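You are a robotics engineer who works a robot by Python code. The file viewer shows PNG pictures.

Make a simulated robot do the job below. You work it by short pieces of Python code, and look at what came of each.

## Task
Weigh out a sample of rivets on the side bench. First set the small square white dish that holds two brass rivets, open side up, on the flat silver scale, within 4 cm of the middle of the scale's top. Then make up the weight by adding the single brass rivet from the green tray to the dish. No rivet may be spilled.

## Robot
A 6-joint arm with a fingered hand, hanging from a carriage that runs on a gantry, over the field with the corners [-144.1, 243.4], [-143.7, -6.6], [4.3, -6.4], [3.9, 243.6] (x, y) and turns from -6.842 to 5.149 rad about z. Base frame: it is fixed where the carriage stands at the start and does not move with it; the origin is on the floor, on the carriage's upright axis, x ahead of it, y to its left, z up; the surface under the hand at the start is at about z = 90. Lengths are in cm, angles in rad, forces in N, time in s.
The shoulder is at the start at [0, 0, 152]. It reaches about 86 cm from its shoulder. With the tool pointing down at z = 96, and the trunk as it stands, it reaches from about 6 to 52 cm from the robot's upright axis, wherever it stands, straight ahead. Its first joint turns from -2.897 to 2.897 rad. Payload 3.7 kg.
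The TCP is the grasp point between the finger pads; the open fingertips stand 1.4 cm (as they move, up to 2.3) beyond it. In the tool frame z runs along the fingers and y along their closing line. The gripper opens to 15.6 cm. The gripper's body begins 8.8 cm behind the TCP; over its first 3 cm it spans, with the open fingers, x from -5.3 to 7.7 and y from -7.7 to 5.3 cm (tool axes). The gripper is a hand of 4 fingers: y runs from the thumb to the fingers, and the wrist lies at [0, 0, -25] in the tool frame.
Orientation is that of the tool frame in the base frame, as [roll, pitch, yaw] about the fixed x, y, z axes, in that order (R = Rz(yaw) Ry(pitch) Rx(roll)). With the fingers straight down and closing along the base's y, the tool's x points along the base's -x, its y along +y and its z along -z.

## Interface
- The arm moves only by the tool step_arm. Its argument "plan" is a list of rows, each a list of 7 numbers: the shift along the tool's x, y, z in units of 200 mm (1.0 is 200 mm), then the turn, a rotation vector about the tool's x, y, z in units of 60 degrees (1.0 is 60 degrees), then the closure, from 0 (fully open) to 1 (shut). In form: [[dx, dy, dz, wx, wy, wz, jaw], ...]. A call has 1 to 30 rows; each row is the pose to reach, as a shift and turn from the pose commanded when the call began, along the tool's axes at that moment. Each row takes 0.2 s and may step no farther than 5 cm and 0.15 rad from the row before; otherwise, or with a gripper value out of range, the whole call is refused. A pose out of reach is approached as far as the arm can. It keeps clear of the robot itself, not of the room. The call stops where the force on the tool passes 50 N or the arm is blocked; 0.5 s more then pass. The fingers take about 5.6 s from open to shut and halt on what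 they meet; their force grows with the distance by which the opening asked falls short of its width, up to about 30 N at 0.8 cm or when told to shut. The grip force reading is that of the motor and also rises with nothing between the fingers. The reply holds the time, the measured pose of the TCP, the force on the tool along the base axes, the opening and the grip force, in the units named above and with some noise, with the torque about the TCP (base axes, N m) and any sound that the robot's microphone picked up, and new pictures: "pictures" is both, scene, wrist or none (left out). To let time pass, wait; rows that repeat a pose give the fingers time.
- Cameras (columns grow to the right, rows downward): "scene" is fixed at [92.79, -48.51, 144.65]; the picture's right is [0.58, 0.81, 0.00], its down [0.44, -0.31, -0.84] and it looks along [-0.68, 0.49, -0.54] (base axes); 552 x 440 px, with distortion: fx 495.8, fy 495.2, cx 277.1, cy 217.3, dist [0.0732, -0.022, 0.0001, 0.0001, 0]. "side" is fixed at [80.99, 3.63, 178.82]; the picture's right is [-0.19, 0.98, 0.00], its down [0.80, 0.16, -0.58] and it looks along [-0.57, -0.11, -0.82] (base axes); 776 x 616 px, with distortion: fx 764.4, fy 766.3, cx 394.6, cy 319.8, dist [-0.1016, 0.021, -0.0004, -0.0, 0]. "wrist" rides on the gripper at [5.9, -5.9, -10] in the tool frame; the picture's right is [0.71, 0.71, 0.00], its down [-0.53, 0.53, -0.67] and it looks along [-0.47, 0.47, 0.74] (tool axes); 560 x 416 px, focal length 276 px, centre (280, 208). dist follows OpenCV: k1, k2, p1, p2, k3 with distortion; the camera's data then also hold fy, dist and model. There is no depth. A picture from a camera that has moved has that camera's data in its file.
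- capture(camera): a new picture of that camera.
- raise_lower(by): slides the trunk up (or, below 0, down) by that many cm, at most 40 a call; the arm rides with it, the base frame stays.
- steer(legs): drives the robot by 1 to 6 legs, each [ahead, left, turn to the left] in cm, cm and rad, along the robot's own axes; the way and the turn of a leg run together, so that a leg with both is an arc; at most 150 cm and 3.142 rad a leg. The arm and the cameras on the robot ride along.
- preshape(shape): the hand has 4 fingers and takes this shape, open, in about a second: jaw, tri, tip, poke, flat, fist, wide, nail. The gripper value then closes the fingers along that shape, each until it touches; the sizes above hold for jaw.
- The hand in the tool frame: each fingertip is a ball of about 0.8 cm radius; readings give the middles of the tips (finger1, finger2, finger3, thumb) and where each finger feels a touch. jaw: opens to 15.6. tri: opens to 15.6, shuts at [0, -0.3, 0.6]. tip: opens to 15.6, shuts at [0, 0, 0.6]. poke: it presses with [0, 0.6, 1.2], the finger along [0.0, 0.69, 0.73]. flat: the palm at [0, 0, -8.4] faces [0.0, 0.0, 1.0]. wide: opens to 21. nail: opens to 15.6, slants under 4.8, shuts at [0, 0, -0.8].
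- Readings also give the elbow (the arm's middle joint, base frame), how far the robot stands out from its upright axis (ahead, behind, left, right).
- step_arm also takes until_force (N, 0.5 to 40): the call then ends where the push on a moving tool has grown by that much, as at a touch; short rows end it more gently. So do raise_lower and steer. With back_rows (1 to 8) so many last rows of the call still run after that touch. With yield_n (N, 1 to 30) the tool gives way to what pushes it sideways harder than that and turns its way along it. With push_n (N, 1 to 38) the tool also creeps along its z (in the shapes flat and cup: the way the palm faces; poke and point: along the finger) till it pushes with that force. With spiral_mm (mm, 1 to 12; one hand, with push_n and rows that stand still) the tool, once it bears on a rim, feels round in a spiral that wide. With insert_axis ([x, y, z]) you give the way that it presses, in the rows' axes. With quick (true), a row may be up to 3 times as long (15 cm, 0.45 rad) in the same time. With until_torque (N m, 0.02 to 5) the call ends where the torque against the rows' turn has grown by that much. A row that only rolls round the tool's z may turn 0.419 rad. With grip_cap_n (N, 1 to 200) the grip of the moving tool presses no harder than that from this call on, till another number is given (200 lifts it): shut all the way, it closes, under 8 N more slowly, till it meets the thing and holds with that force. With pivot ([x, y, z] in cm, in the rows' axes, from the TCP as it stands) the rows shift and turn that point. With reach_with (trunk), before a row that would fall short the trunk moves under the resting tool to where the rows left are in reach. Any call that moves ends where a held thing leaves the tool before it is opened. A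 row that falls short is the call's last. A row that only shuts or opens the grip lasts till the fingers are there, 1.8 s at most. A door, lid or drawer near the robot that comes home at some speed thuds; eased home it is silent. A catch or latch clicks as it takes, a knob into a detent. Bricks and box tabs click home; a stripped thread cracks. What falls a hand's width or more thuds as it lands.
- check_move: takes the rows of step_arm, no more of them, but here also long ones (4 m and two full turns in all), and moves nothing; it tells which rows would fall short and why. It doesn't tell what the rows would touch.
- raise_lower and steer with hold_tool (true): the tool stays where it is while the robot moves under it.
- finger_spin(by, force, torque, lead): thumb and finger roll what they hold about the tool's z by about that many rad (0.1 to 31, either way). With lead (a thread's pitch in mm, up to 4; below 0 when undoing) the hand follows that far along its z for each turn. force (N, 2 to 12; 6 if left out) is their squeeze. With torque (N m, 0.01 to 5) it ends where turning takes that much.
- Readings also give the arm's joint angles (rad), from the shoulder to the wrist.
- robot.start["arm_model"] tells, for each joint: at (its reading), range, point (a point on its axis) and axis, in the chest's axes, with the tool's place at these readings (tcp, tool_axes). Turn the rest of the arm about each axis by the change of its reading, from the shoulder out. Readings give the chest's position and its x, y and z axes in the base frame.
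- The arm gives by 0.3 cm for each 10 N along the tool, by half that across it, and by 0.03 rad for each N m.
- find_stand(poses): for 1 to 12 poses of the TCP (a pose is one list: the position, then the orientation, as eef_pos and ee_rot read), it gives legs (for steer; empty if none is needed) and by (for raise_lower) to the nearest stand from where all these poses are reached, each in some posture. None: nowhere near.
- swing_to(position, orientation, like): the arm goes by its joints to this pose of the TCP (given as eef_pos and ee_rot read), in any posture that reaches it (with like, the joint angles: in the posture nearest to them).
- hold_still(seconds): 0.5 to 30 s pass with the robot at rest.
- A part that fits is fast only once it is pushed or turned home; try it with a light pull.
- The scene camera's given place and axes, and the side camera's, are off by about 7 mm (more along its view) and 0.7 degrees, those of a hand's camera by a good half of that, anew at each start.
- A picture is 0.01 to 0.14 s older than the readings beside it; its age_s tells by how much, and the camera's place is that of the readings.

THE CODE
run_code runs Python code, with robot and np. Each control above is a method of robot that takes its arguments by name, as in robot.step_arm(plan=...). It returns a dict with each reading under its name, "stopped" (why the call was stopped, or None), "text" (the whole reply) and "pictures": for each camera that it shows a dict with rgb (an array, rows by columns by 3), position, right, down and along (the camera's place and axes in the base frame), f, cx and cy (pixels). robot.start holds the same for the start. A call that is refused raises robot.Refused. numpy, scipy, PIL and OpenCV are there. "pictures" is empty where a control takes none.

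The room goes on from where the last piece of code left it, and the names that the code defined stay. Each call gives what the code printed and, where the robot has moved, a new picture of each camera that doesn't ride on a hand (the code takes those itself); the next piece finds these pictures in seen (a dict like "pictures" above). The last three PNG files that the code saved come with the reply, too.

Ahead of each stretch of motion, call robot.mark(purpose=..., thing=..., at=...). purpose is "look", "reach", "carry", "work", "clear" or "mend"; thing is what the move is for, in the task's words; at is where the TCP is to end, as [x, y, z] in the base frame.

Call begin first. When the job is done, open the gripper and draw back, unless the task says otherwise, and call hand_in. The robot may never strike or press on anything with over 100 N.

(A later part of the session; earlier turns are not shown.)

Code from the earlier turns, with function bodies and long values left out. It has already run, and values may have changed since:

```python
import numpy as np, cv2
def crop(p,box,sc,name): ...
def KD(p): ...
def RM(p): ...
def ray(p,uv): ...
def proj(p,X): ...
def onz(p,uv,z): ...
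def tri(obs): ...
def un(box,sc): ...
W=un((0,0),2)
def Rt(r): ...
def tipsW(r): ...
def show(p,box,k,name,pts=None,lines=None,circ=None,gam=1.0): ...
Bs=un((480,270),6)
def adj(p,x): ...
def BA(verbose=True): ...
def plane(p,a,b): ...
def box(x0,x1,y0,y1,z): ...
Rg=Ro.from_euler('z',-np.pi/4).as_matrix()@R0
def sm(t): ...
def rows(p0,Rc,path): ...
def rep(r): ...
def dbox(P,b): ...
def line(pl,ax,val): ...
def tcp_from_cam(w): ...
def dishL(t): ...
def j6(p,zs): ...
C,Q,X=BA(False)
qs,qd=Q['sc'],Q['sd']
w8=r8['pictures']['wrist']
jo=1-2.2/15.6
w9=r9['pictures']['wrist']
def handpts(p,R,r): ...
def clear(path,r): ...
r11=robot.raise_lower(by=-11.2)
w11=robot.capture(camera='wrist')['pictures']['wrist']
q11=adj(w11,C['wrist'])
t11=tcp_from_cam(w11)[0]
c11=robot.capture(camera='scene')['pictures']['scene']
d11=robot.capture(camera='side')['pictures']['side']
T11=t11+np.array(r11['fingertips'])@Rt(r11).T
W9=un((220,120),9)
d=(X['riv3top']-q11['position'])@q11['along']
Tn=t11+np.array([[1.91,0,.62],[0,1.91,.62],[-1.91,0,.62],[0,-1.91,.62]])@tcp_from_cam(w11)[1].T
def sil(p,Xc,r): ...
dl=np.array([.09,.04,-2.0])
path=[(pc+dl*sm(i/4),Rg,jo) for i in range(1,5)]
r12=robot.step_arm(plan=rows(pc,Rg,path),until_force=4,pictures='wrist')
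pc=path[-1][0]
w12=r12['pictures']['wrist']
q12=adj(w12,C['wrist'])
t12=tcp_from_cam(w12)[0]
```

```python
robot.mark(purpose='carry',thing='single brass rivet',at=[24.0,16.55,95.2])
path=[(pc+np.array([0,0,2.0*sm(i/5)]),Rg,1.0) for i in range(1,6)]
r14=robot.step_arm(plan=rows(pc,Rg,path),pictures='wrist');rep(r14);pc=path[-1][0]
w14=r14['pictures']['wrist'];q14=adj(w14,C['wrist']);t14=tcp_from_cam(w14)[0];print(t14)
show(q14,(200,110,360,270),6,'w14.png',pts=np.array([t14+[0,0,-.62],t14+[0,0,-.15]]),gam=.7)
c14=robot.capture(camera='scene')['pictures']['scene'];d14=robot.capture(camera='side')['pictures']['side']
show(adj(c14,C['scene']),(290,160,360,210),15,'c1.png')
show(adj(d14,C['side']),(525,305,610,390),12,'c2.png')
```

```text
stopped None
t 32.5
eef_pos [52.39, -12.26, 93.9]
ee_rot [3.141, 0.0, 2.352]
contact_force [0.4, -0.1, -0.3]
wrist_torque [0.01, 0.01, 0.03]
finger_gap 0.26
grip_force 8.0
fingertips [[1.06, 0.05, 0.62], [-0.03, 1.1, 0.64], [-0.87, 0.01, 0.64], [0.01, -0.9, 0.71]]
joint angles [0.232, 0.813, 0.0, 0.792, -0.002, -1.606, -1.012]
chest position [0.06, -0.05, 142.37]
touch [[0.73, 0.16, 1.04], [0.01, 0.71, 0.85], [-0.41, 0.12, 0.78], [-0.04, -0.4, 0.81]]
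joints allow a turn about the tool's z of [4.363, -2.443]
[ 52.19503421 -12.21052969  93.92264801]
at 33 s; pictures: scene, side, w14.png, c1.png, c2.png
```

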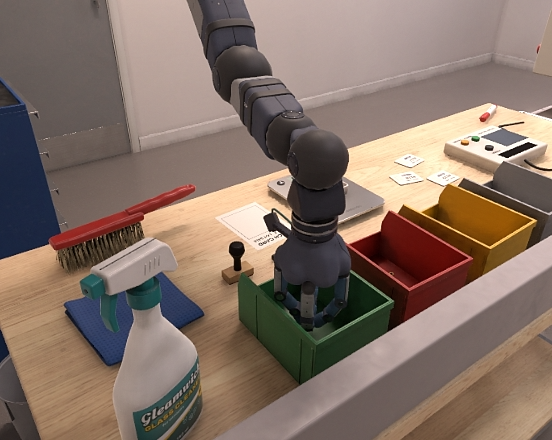

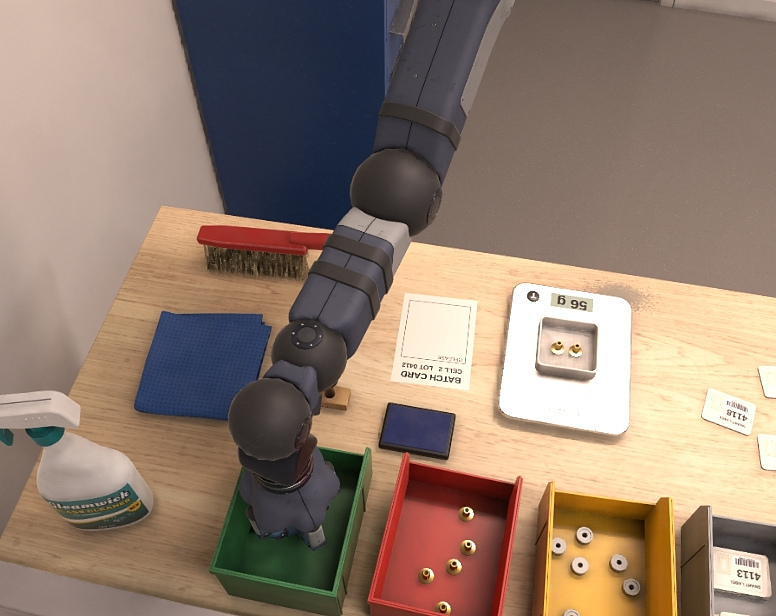

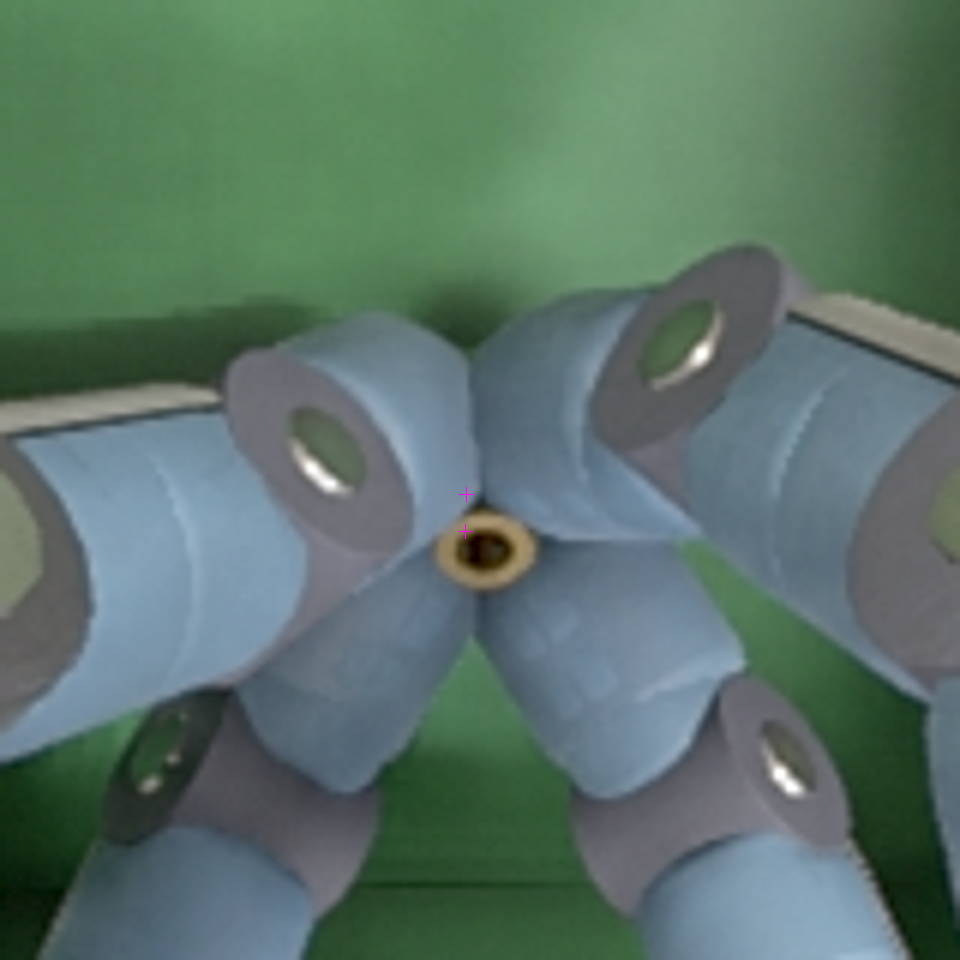

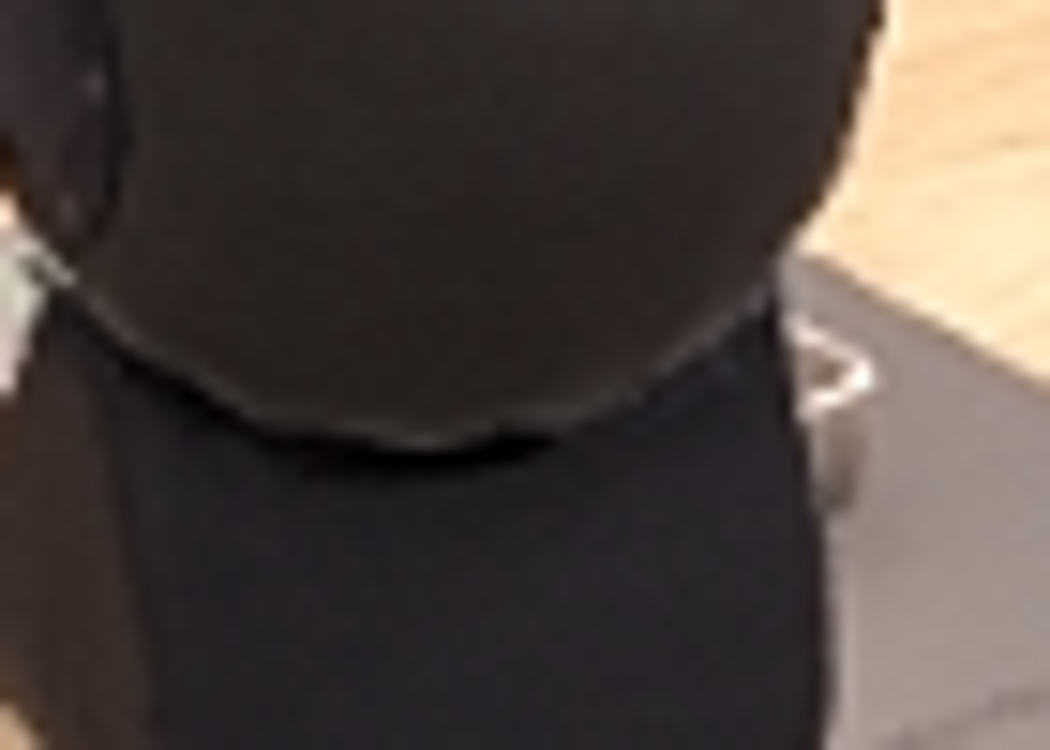

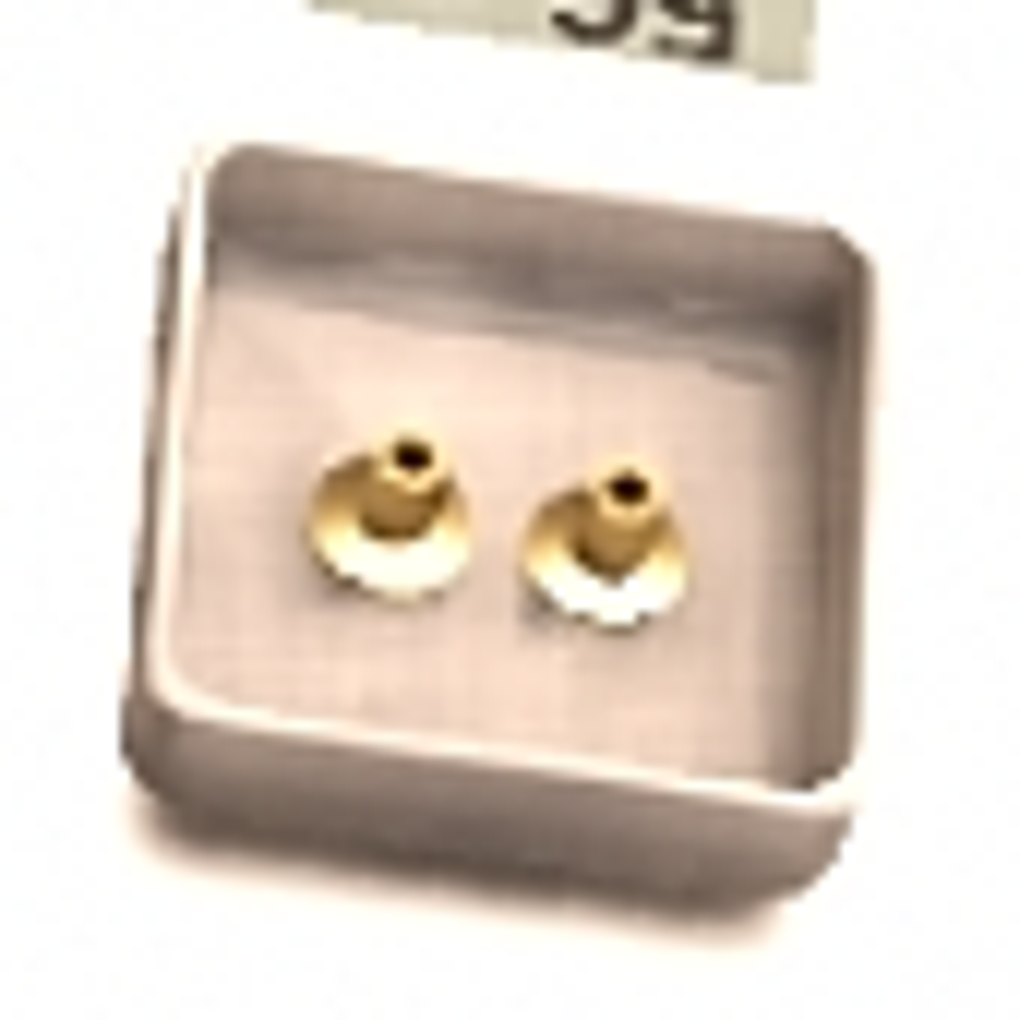

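```python
r15=robot.raise_lower(by=10.8);rep(r15);pc=pc+[0,0,10.8]
w15=robot.capture(camera='wrist')['pictures']['wrist'];q15=adj(w15,C['wrist']);t15=tcp_from_cam(w15)[0];print(t15,pc)
show(q15,(200,110,360,270),6,'w15.png',pts=np.array([t15+[0,0,-.62],t15+[0,0,-.15]]),gam=.7)
c15=robot.capture(camera='scene')['pictures']['scene']
show(adj(c15,C['scene']),(275,225,350,295),13,'c1.png',pts=np.array([t15,t15+[0,0,-1.6]]),gam=.7)
B12=un((525,305),12)
for uv in((411,457),(628,489)):print('top',onz(qd,B12(*uv),93.8).round(2))
for uv in((390,526),(605,557)):print('fl',onz(qd,B12(*uv),92.35).round(2))
q9=adj(w9,C['wrist']);q8=adj(w8,C['wrist'])
for uv in((523,402),(592,401)):print('fl w',onz(q9,W(*uv),92.35).round(2))
fr=[plane(qd,B12(300,141),B12(780,212)),plane(q9,W(535,331),W(575,331))]
bk=[plane(qd,B12(250,724),B12(750,796)),plane(q9,W(505,511),W(605,511)),plane(q8,W(480,590),W(630,590))]
print(line(fr,1,16.5),line(bk,1,16.5))
print([onz(qd,B12(*uv),94.1).round(2) for uv in((180,420),(870,520),(540,176),(500,760))])
print([onz(q9,W(*uv),94.1).round(2) for uv in((436,440),(683,430),(555,331),(555,511))])
```

```text
stopped None
t 34.4
eef_pos [52.26, -12.24, 104.68]
ee_rot [-3.14, 0.0, 2.352]
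contact_force [0.7, 0.1, -0.1]
wrist_torque [-0.02, -0.02, 0.0]
finger_gap 0.3
grip_force 7.9
fingertips [[1.06, 0.05, 0.62], [-0.03, 1.1, 0.64], [-1.0, -0.03, 0.66], [0.01, -0.9, 0.71]]
joint angles [0.232, 0.812, 0.0, 0.792, -0.01, -1.606, -1.004]
chest position [0.04, -0.12, 153.22]
touch [[0.72, 0.07, 1.09], [0.03, 0.73, 0.89], [-0.47, 0.06, 0.91], [0.06, -0.44, 0.82]]
[ 52.25575573 -12.21299464 104.63326988] [ 52.34 -12.13 104.6 ]
top [22.03 15.15 93.8 ]
top [21.98 17.56 93.8 ]
fl [21.99 15.17 92.35]
fl [21.94 17.59 92.35]
fl w [22.15 15.36 92.35]
fl w [22.11 17.74 92.35]
(array([18.15, 16.5 , 94.07]), array([0., 0., 0.])) (array([25.94, 16.5 , 94.09]), array([-0.  ,  0.01, -0.01,  0.  ]))
[array([22.24, 12.55, 94.1 ]), array([22.08, 20.18, 94.1 ]), array([18.16, 16.28, 94.1 ]), array([25.95, 16.35, 94.1 ])]
[array([22.27, 12.64, 94.1 ]), array([21.83, 20.55, 94.1 ]), array([18.13, 16.5 , 94.1 ]), array([25.9 , 16.45, 94.1 ])]
at 34 s; pictures: scene, side, w15.png, c1.png
```

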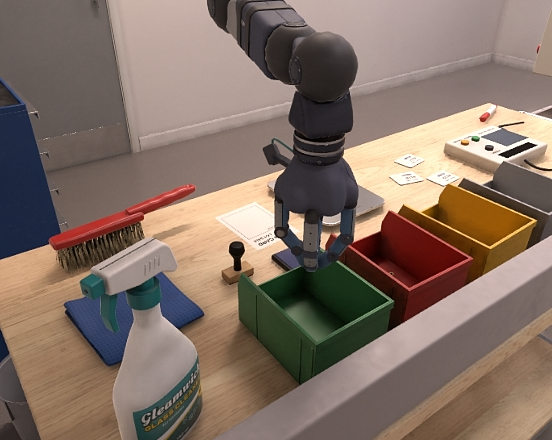

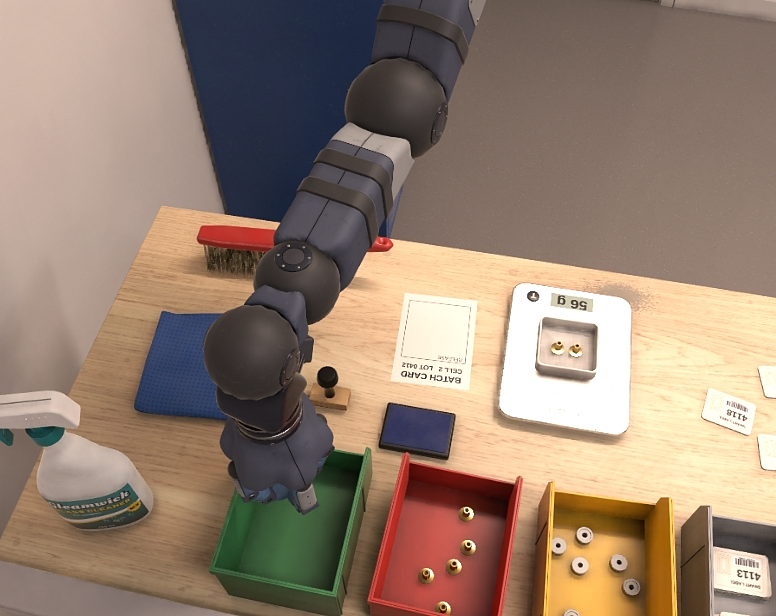

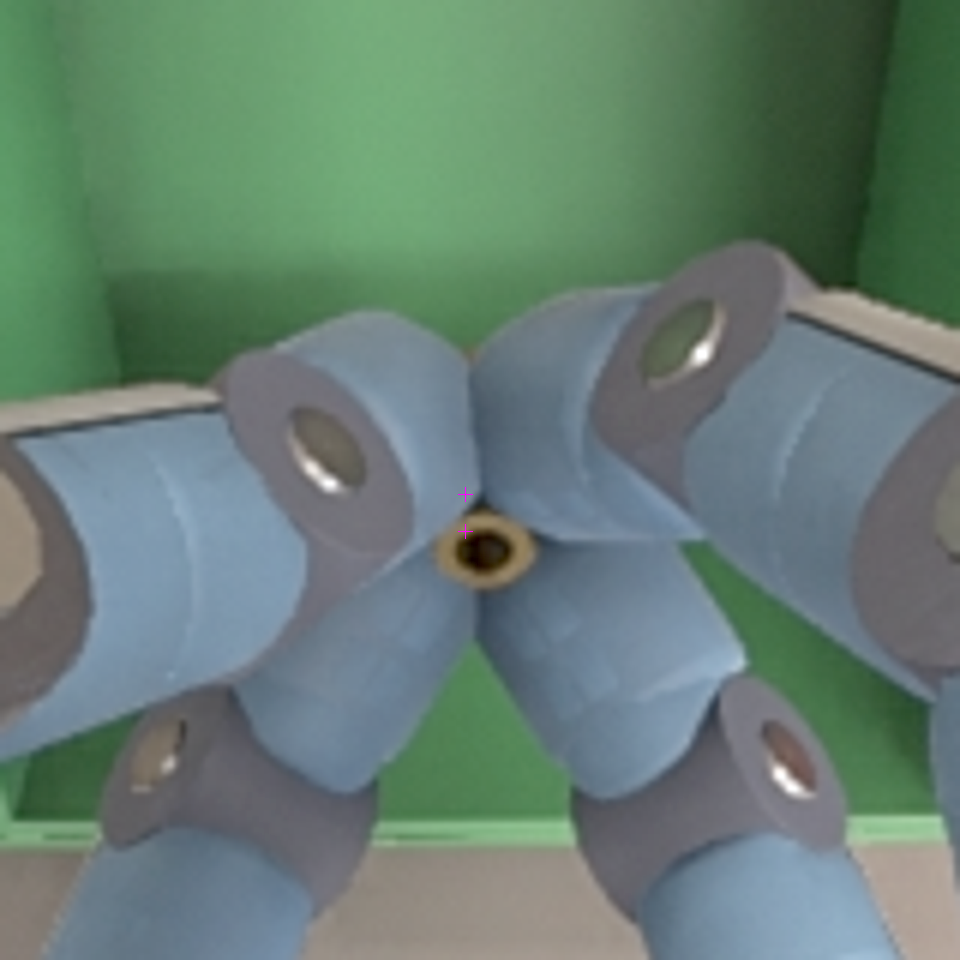

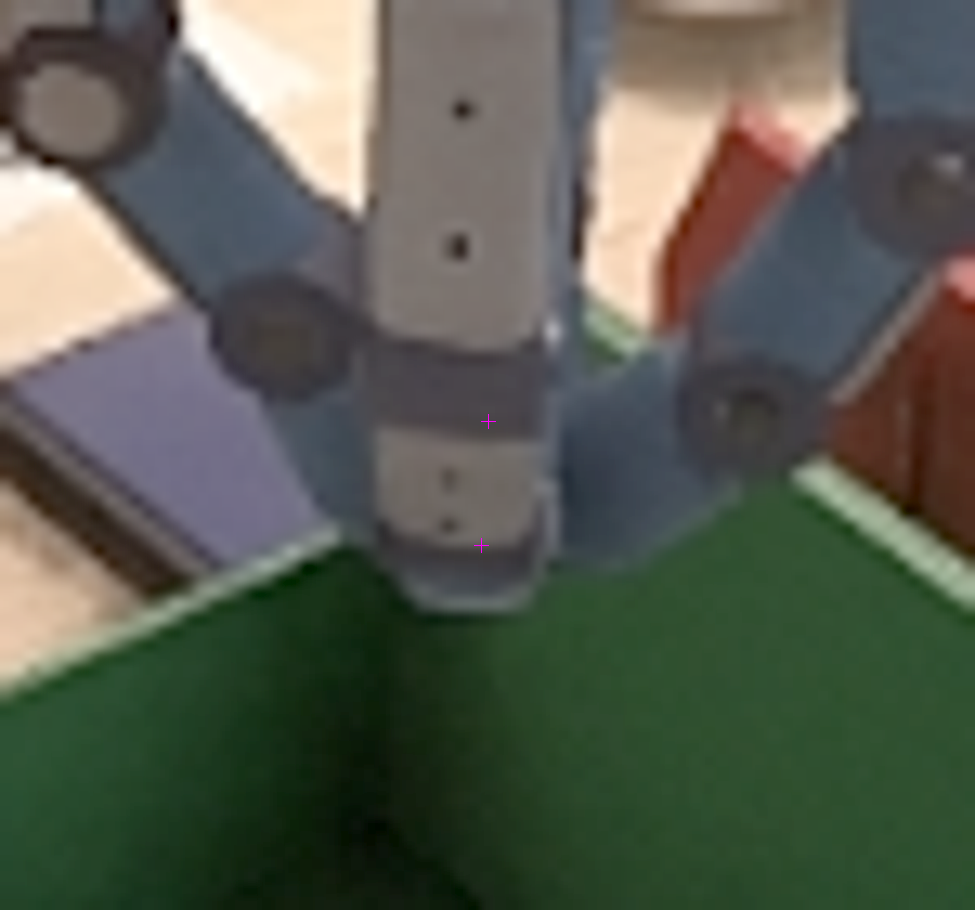

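```python
rv=np.array([[22.07,15.28],[22.03,17.68]]);xi=(18.35,25.77);yi=(12.75,20.2);zr=94.08;ztop=93.78
def zmin(x,y,yaw,m=.05):
    if np.linalg.norm(rv-[x,y],axis=1).min()<1.95 or x<xi[0]+1.1 or x>xi[1]-1.1 or y<yi[0]+1.1 or y>yi[1]-1.1: return 99
    a=yaw+np.arange(4)*np.pi/2;f=np.linspace(0,1,8);z=93.82
    for r in(1.0,1.25,1.5):
        rr=r+1.35*f;dz=.63-1.25*f;R=.8+m+.05*f
        px=x+np.outer(np.cos(a),rr);py=y+np.outer(np.sin(a),rr)
        hs=[(np.maximum(np.hypot(px-c[0],py-c[1])-.45,0),ztop) for c in rv]
        din=np.minimum.reduce([px-xi[0],xi[1]-px,py-yi[0],yi[1]-py]);hs.append((np.maximum(np.abs(din+.15)-.15,0),zr))
        for h,zt_ in hs:
            need=np.where(h<R,zt_+np.sqrt(np.maximum(R*R-h*h,0))+dz,0);z=max(z,need.max())
    return z
for yd in(45,30,15,0):
    best=sorted((round(zmin(x,y,np.radians(yd)),2),round(x,2),round(y,2)) for x in np.arange(19.4,24.8,.1) for y in np.arange(13.8,19.2,.1))
    print(yd,[tuple(map(float,b)) for b in best[:4]])
for x in(19.8,20,20.2,20.4,23.7,23.9,24.1,24.3):print(x,[round(float(zmin(x,16.48,np.radians(yd))),2) for yd in(45,0)])
```

```text
45 [(95.1, 20.2, 14.7), (95.1, 23.9, 17.1), (95.12, 20.2, 15.9), (95.12, 23.9, 18.3)]
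30 [(95.22, 20.4, 16.3), (95.23, 23.7, 16.6), (95.23, 23.8, 16.6), (95.23, 23.8, 16.7)]
15 [(95.2, 23.6, 16.5), (95.29, 23.7, 16.4), (95.29, 23.7, 16.5), (95.29, 23.7, 16.6)]
0 [(95.24, 23.6, 16.5), (95.34, 23.7, 16.4), (95.34, 23.7, 16.5), (95.34, 23.7, 16.6)]
19.8 [95.47, 95.56]
20 [95.32, 95.55]
20.2 [95.19, 95.48]
20.4 [95.25, 95.36]
23.7 [95.25, 95.34]
23.9 [95.19, 95.48]
24.1 [95.3, 95.54]
24.3 [95.45, 95.56]
at 34 s; pictures: none, as the robot has not moved
```

```python
ph=np.array([23.98,16.58,96.8]);N=16;path=[]
for i in range(1,N+1):
    u=sm(i/N);p=pc+(ph-pc)*u;p[2]=pc[2]+(ph[2]-pc[2])*u**2.2;path.append((p,Rg,1.0))
print(clear(path,1.0),min(j6(p,153.2) for p,_,_ in path))
plan=rows(pc,Rg,path);ck=robot.check_move(plan=plan)['text'];print(ck)
if ck.startswith('every') and min(clear(path,1.0).values())>1.5:
    r16=robot.step_arm(plan=plan,pictures='wrist');rep(r16);pc=path[-1][0]
    w16=r16['pictures']['wrist'];q16=adj(w16,C['wrist']);t16=tcp_from_cam(w16)[0];print(t16,pc)
    LD=[box(18.2,25.92,12.6,20.35,94.08)];RV=np.c_[rv,[93.78]*2]
    show(q16,(170,40,390,250),5,'w16.png',pts=np.r_[RV,[[t16[0],t16[1],92.2]]],lines=LD,gam=.8)
    d16=robot.capture(camera='side')['pictures']['side']
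    show(adj(d16,C['side']),(525,295,625,390),10,'c2.png',pts=np.array([t16+[0,0,-1.6],[t16[0],t16[1],92.2]]),lines=LD)
```

```text
{'trayL': 6.07, 'trayR': 2.84, 'trayB': 7.62, 'lip': 6.74, 'bottle': 9, 'head': 9, 'stamp': 9, 'red': 2.53} -1.95
every row is in reach
fingertips at the last pose, as now bent (base frame): [[23.1, 17.2, 96.3], [24.7, 17.2, 96.2], [24.6, 15.7, 96.3], [23.3, 15.8, 96.2]]
stopped None
t 37.9
eef_pos [23.84, 16.45, 96.89]
ee_rot [-3.141, 0.003, 2.353]
contact_force [0.1, 0.1, -0.2]
wrist_torque [0.02, -0.03, -0.04]
finger_gap 0.3
grip_force 7.8
fingertips [[1.06, 0.05, 0.62], [-0.03, 1.1, 0.64], [-1.0, -0.03, 0.66], [0.01, -0.9, 0.71]]
joint angles [-0.6, -0.033, 0.0, 1.841, -0.007, -1.808, -0.176]
chest position [0.03, -0.12, 153.22]
touch [[0.73, 0.26, 1.13], [-0.01, 0.79, 0.89], [-0.51, 0.09, 0.91], [0.04, -0.37, 0.81]]
joints allow a turn about the tool's z of [3.142, -2.793]
[23.85860158 16.6645383  96.78564717] [23.98 16.58 96.8 ]
at 38 s; pictures: scene, side, w16.png, c2.png
```

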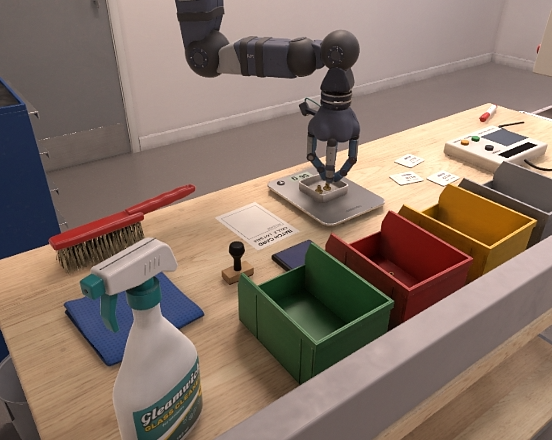

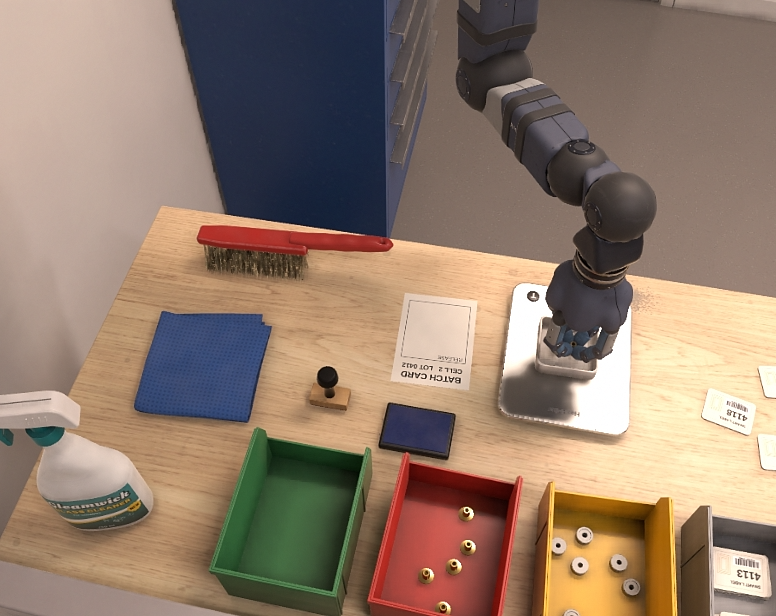

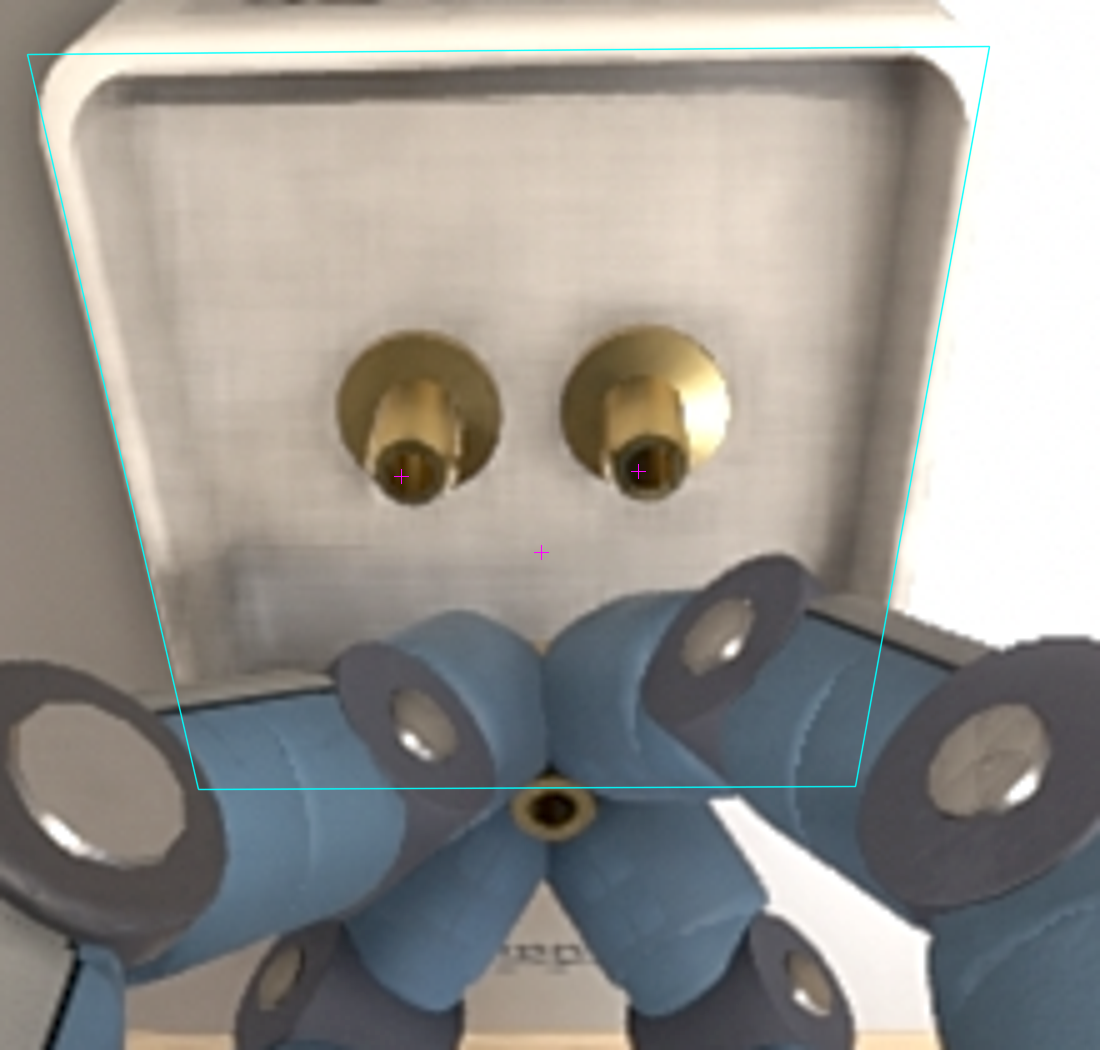

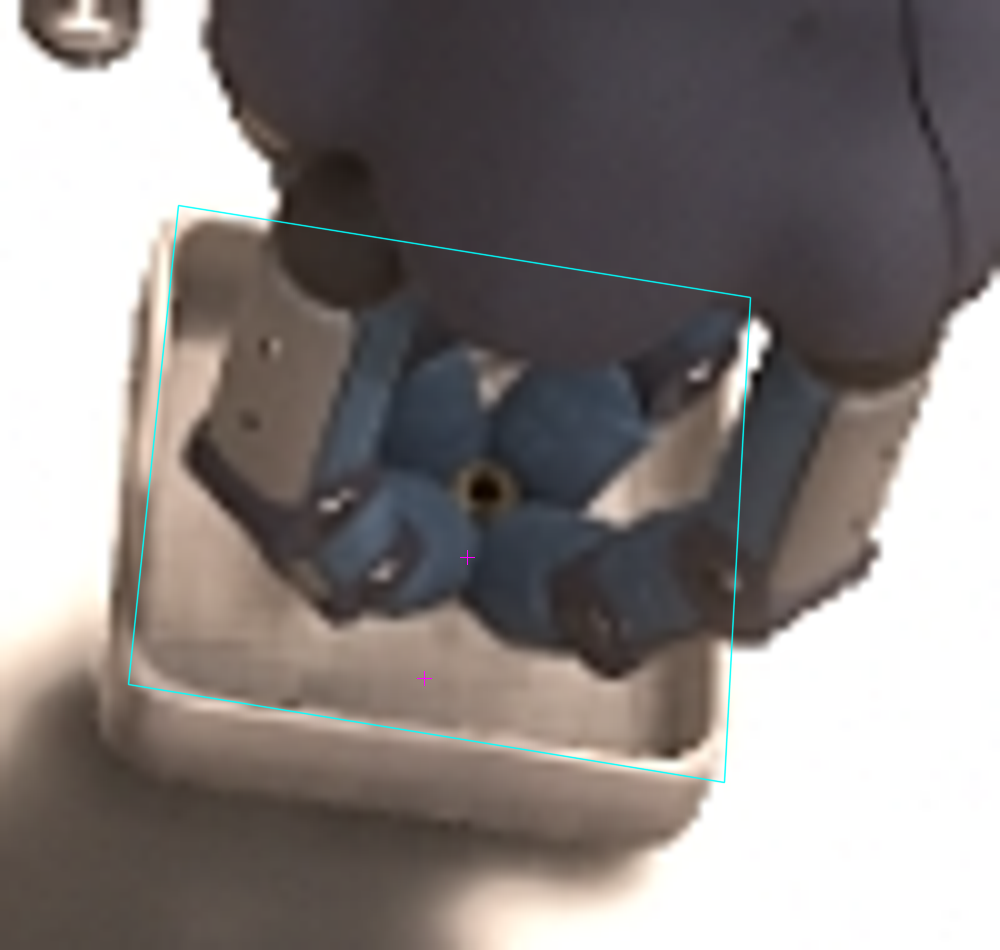

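```python
dl=np.array([.04,-.08,-1.68])
path=[(pc+dl*sm(i/4),Rg,1.0) for i in range(1,5)]
r17=robot.step_arm(plan=rows(pc,Rg,path),until_force=2.5,pictures='wrist');rep(r17);pc=path[-1][0]
w17=r17['pictures']['wrist'];print(tcp_from_cam(w17)[0])
show(w17,(140,0,420,260),4,'w17.png',gam=.8)
if r17['stopped'] is None:
    robot.mark(purpose='clear',thing='single brass rivet',at=[24.0,16.5,102.0])
    jr=1-1.4/15.6
    r18=robot.step_arm(plan=[[0,0,0,0,0,0,jr]],pictures='wrist');rep(r18)
    show(r18['pictures']['wrist'],(140,0,420,260),4,'w18.png',gam=.8)
```

```text
stopped None
t 39.2
eef_pos [24.01, 16.34, 95.24]
ee_rot [3.141, 0.001, 2.353]
contact_force [-0.2, -0.9, -0.4]
wrist_torque [-0.02, -0.02, -0.03]
finger_gap 0.3
grip_force 7.6
fingertips [[1.06, 0.05, 0.62], [-0.03, 1.1, 0.64], [-1.0, -0.03, 0.66], [0.01, -0.9, 0.71]]
joint angles [-0.599, -0.035, 0.0, 1.782, 0.002, -1.747, -0.187]
chest position [0.04, -0.12, 153.22]
touch [[0.69, 0.2, 1.11], [0.02, 0.68, 0.88], [-0.47, 0.13, 0.75], [-0.06, -0.39, 0.82]]
joints allow a turn about the tool's z of [3.142, -2.793]
[24.12928417 16.47136989 95.17618747]
stopped None
t 40.4
eef_pos [24.0, 16.34, 95.26]
ee_rot [3.141, 0.001, 2.353]
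contact_force [0.5, 0.2, 0.4]
wrist_torque [0.04, -0.02, -0.01]
finger_gap 1.42
grip_force 0.1
fingertips [[1.62, -0.01, 0.53], [-0.04, 1.54, 0.68], [-1.48, 0.04, 0.6], [0.01, -1.45, 0.66]]
joint angles [-0.599, -0.037, 0.0, 1.782, 0.002, -1.747, -0.187]
chest position [0.04, -0.12, 153.22]
mean force [-0.18, -0.06, -0.09]
joints allow a turn about the tool's z of [3.142, -2.793]
at 40 s; pictures: scene, side, w17.png, w18.png
```

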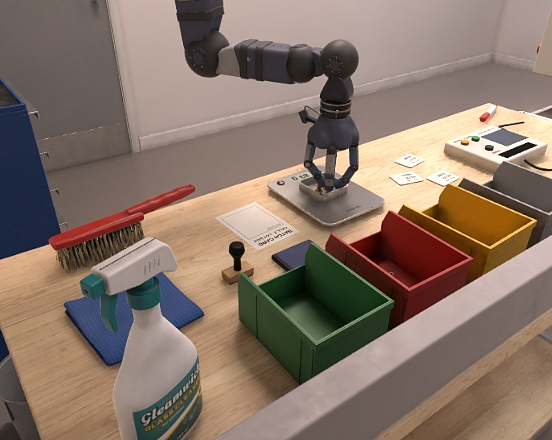

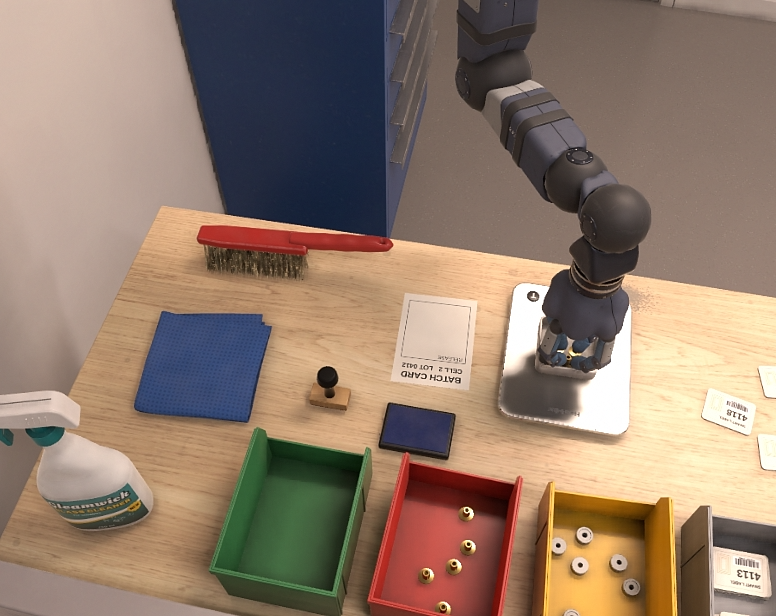

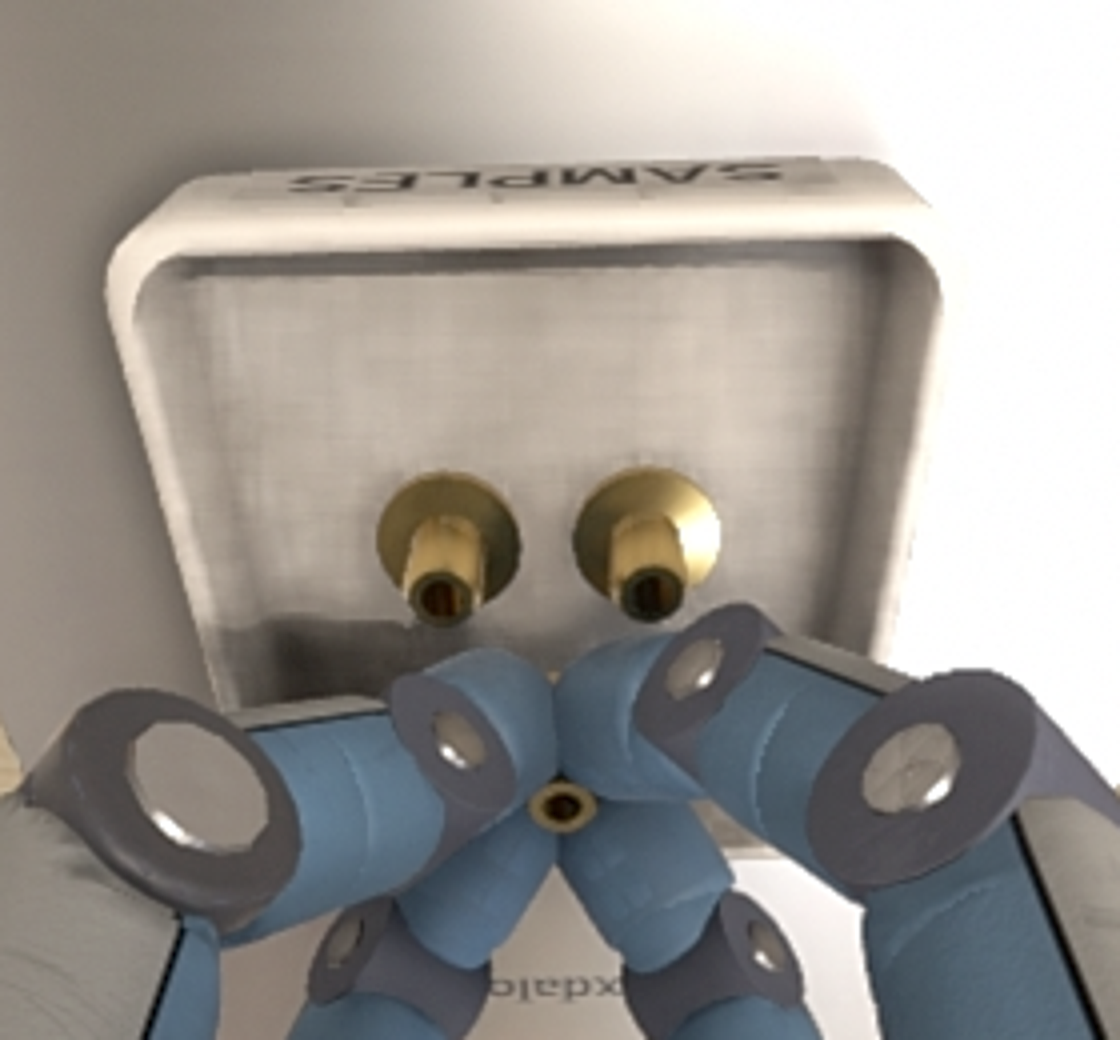

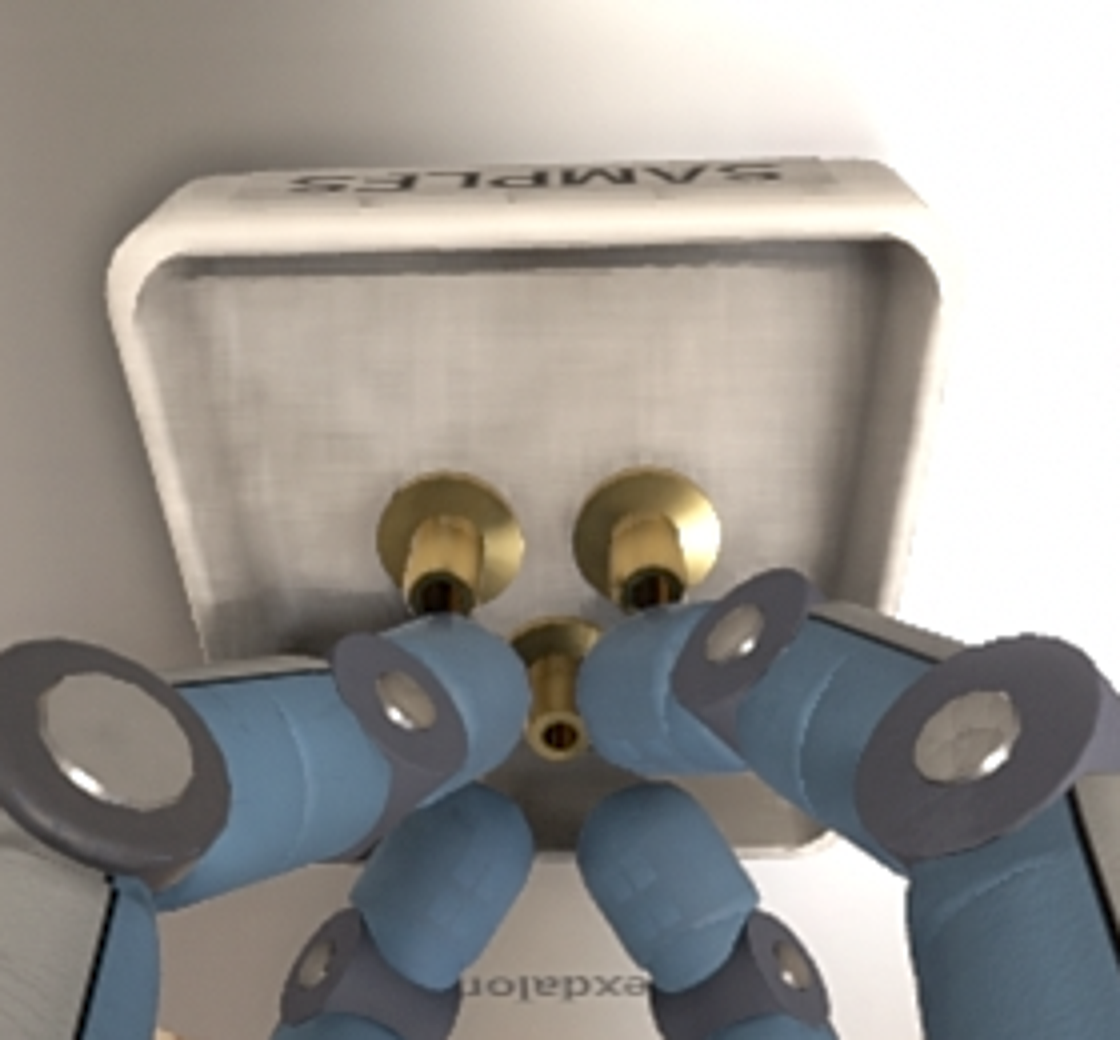

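```python
pe=np.array([22.0,33.0,103.5]);N=14;path=[]
for i in range(1,N+1):
    t=i/N;p=pc+(pe-pc)*sm((t-.2)/.8);p[2]=pc[2]+(pe[2]-pc[2])*(.55*sm(t/.4)+.45*sm(t))
    path.append((p,Rg,jr if i<4 else 1-7.5/15.6))
print(min(j6(p,153.2) for p,_,_ in path),[round(float(p[2]),1) for p,_,_ in path])
plan=rows(pc,Rg,path);ck=robot.check_move(plan=plan)['text'];print(ck)
if ck.startswith('every'):
    robot.mark(purpose='clear',thing='dish with the rivets on the scale',at=pe.tolist())
    r19=robot.step_arm(plan=plan);rep(r19);pc=path[-1][0]
    c19=robot.capture(camera='scene')['pictures']['scene'];d19=robot.capture(camera='side')['pictures']['side']
    show(adj(c19,C['scene']),(250,130,400,240),7,'c1.png')
    show(adj(d19,C['side']),(480,270,660,450),6,'c2.png')
    cs=np.mean([onz(qd,Bs(*u),91.95) for u in [(205,68),(912,172),(895,1000),(108,866)]],axis=0)
    cd=np.mean([onz(qd,B12(*uv),94.1) for uv in((180,420),(870,520),(540,176),(500,760))],axis=0)
    print('scale middle',cs.round(2),'dish middle',cd.round(2),'off',np.linalg.norm((cs-cd)[:2]).round(2))
```

```text
-1.97 [95.6, 96.7, 98.1, 99.6, 100.7, 101.2, 101.6, 102.0, 102.4, 102.8, 103.1, 103.3, 103.4, 103.5]
every row is in reach
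fingertips at the last pose, as now bent (base frame): [[20.8, 34.0, 103.0], [23.1, 34.0, 103.0], [23.0, 31.8, 103.0], [20.9, 31.8, 103.0]]
stopped None
t 43.5
eef_pos [21.97, 32.8, 103.67]
ee_rot [3.141, 0.001, 2.353]
contact_force [0.7, -0.7, 0.2]
wrist_torque [-0.02, -0.04, -0.02]
finger_gap 7.45
grip_force 0.1
fingertips [[4.53, -0.05, 0.51], [0.05, 4.61, 0.66], [-4.5, 0.02, 0.61], [0.02, -4.54, 0.67]]
joint angles [-0.983, 0.307, 0.0, 1.653, 0.0, -1.96, 0.201]
chest position [0.05, -0.11, 153.22]
joints allow a turn about the tool's z of [2.793, -3.142]
scale middle [22.22 16.77 91.95] dish middle [22.11 16.34 94.1 ] off 0.44
at 44 s; pictures: scene, side, c1.png, c2.png
```

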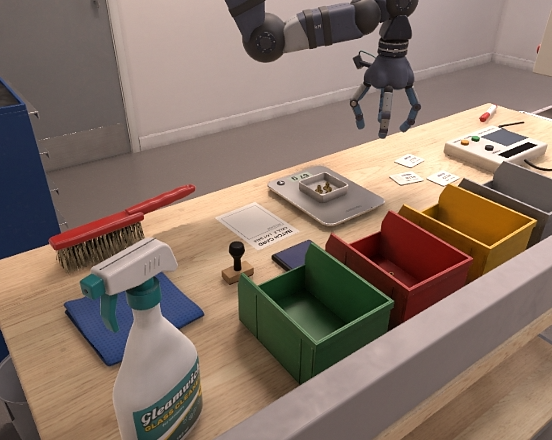

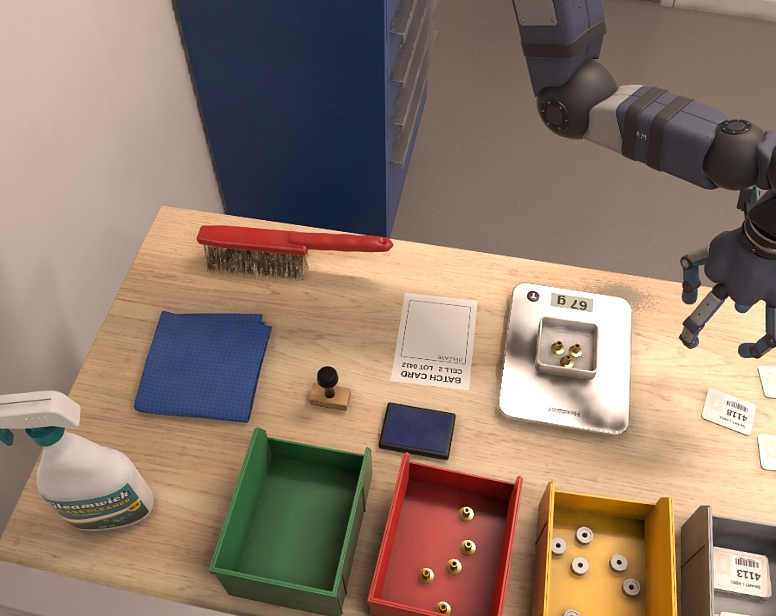

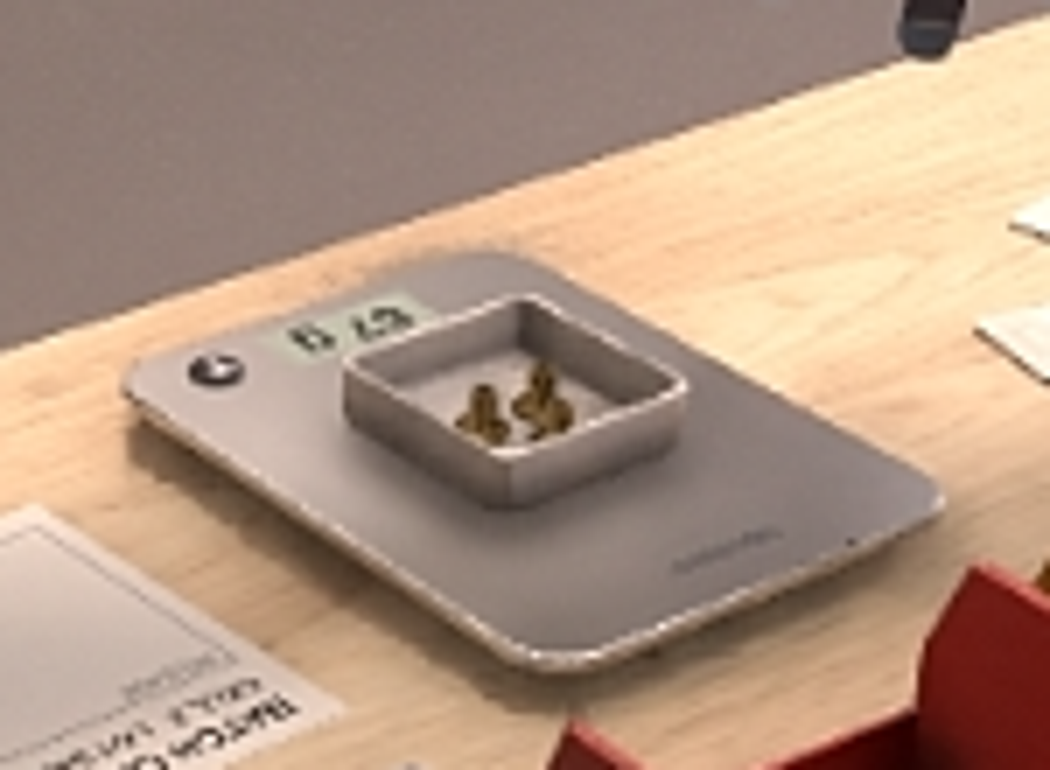

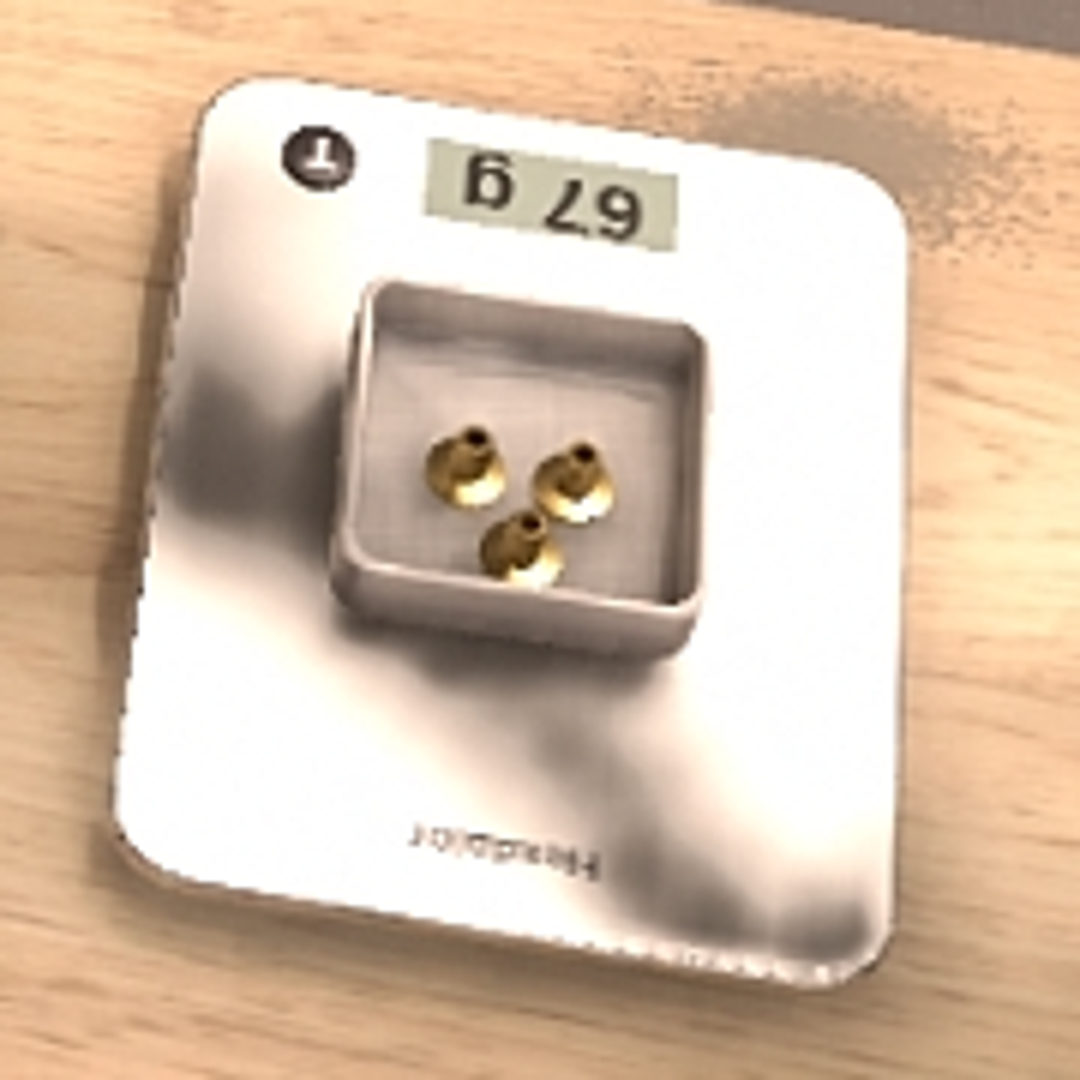

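Request:
hand_in()

```text
Handed in.
```

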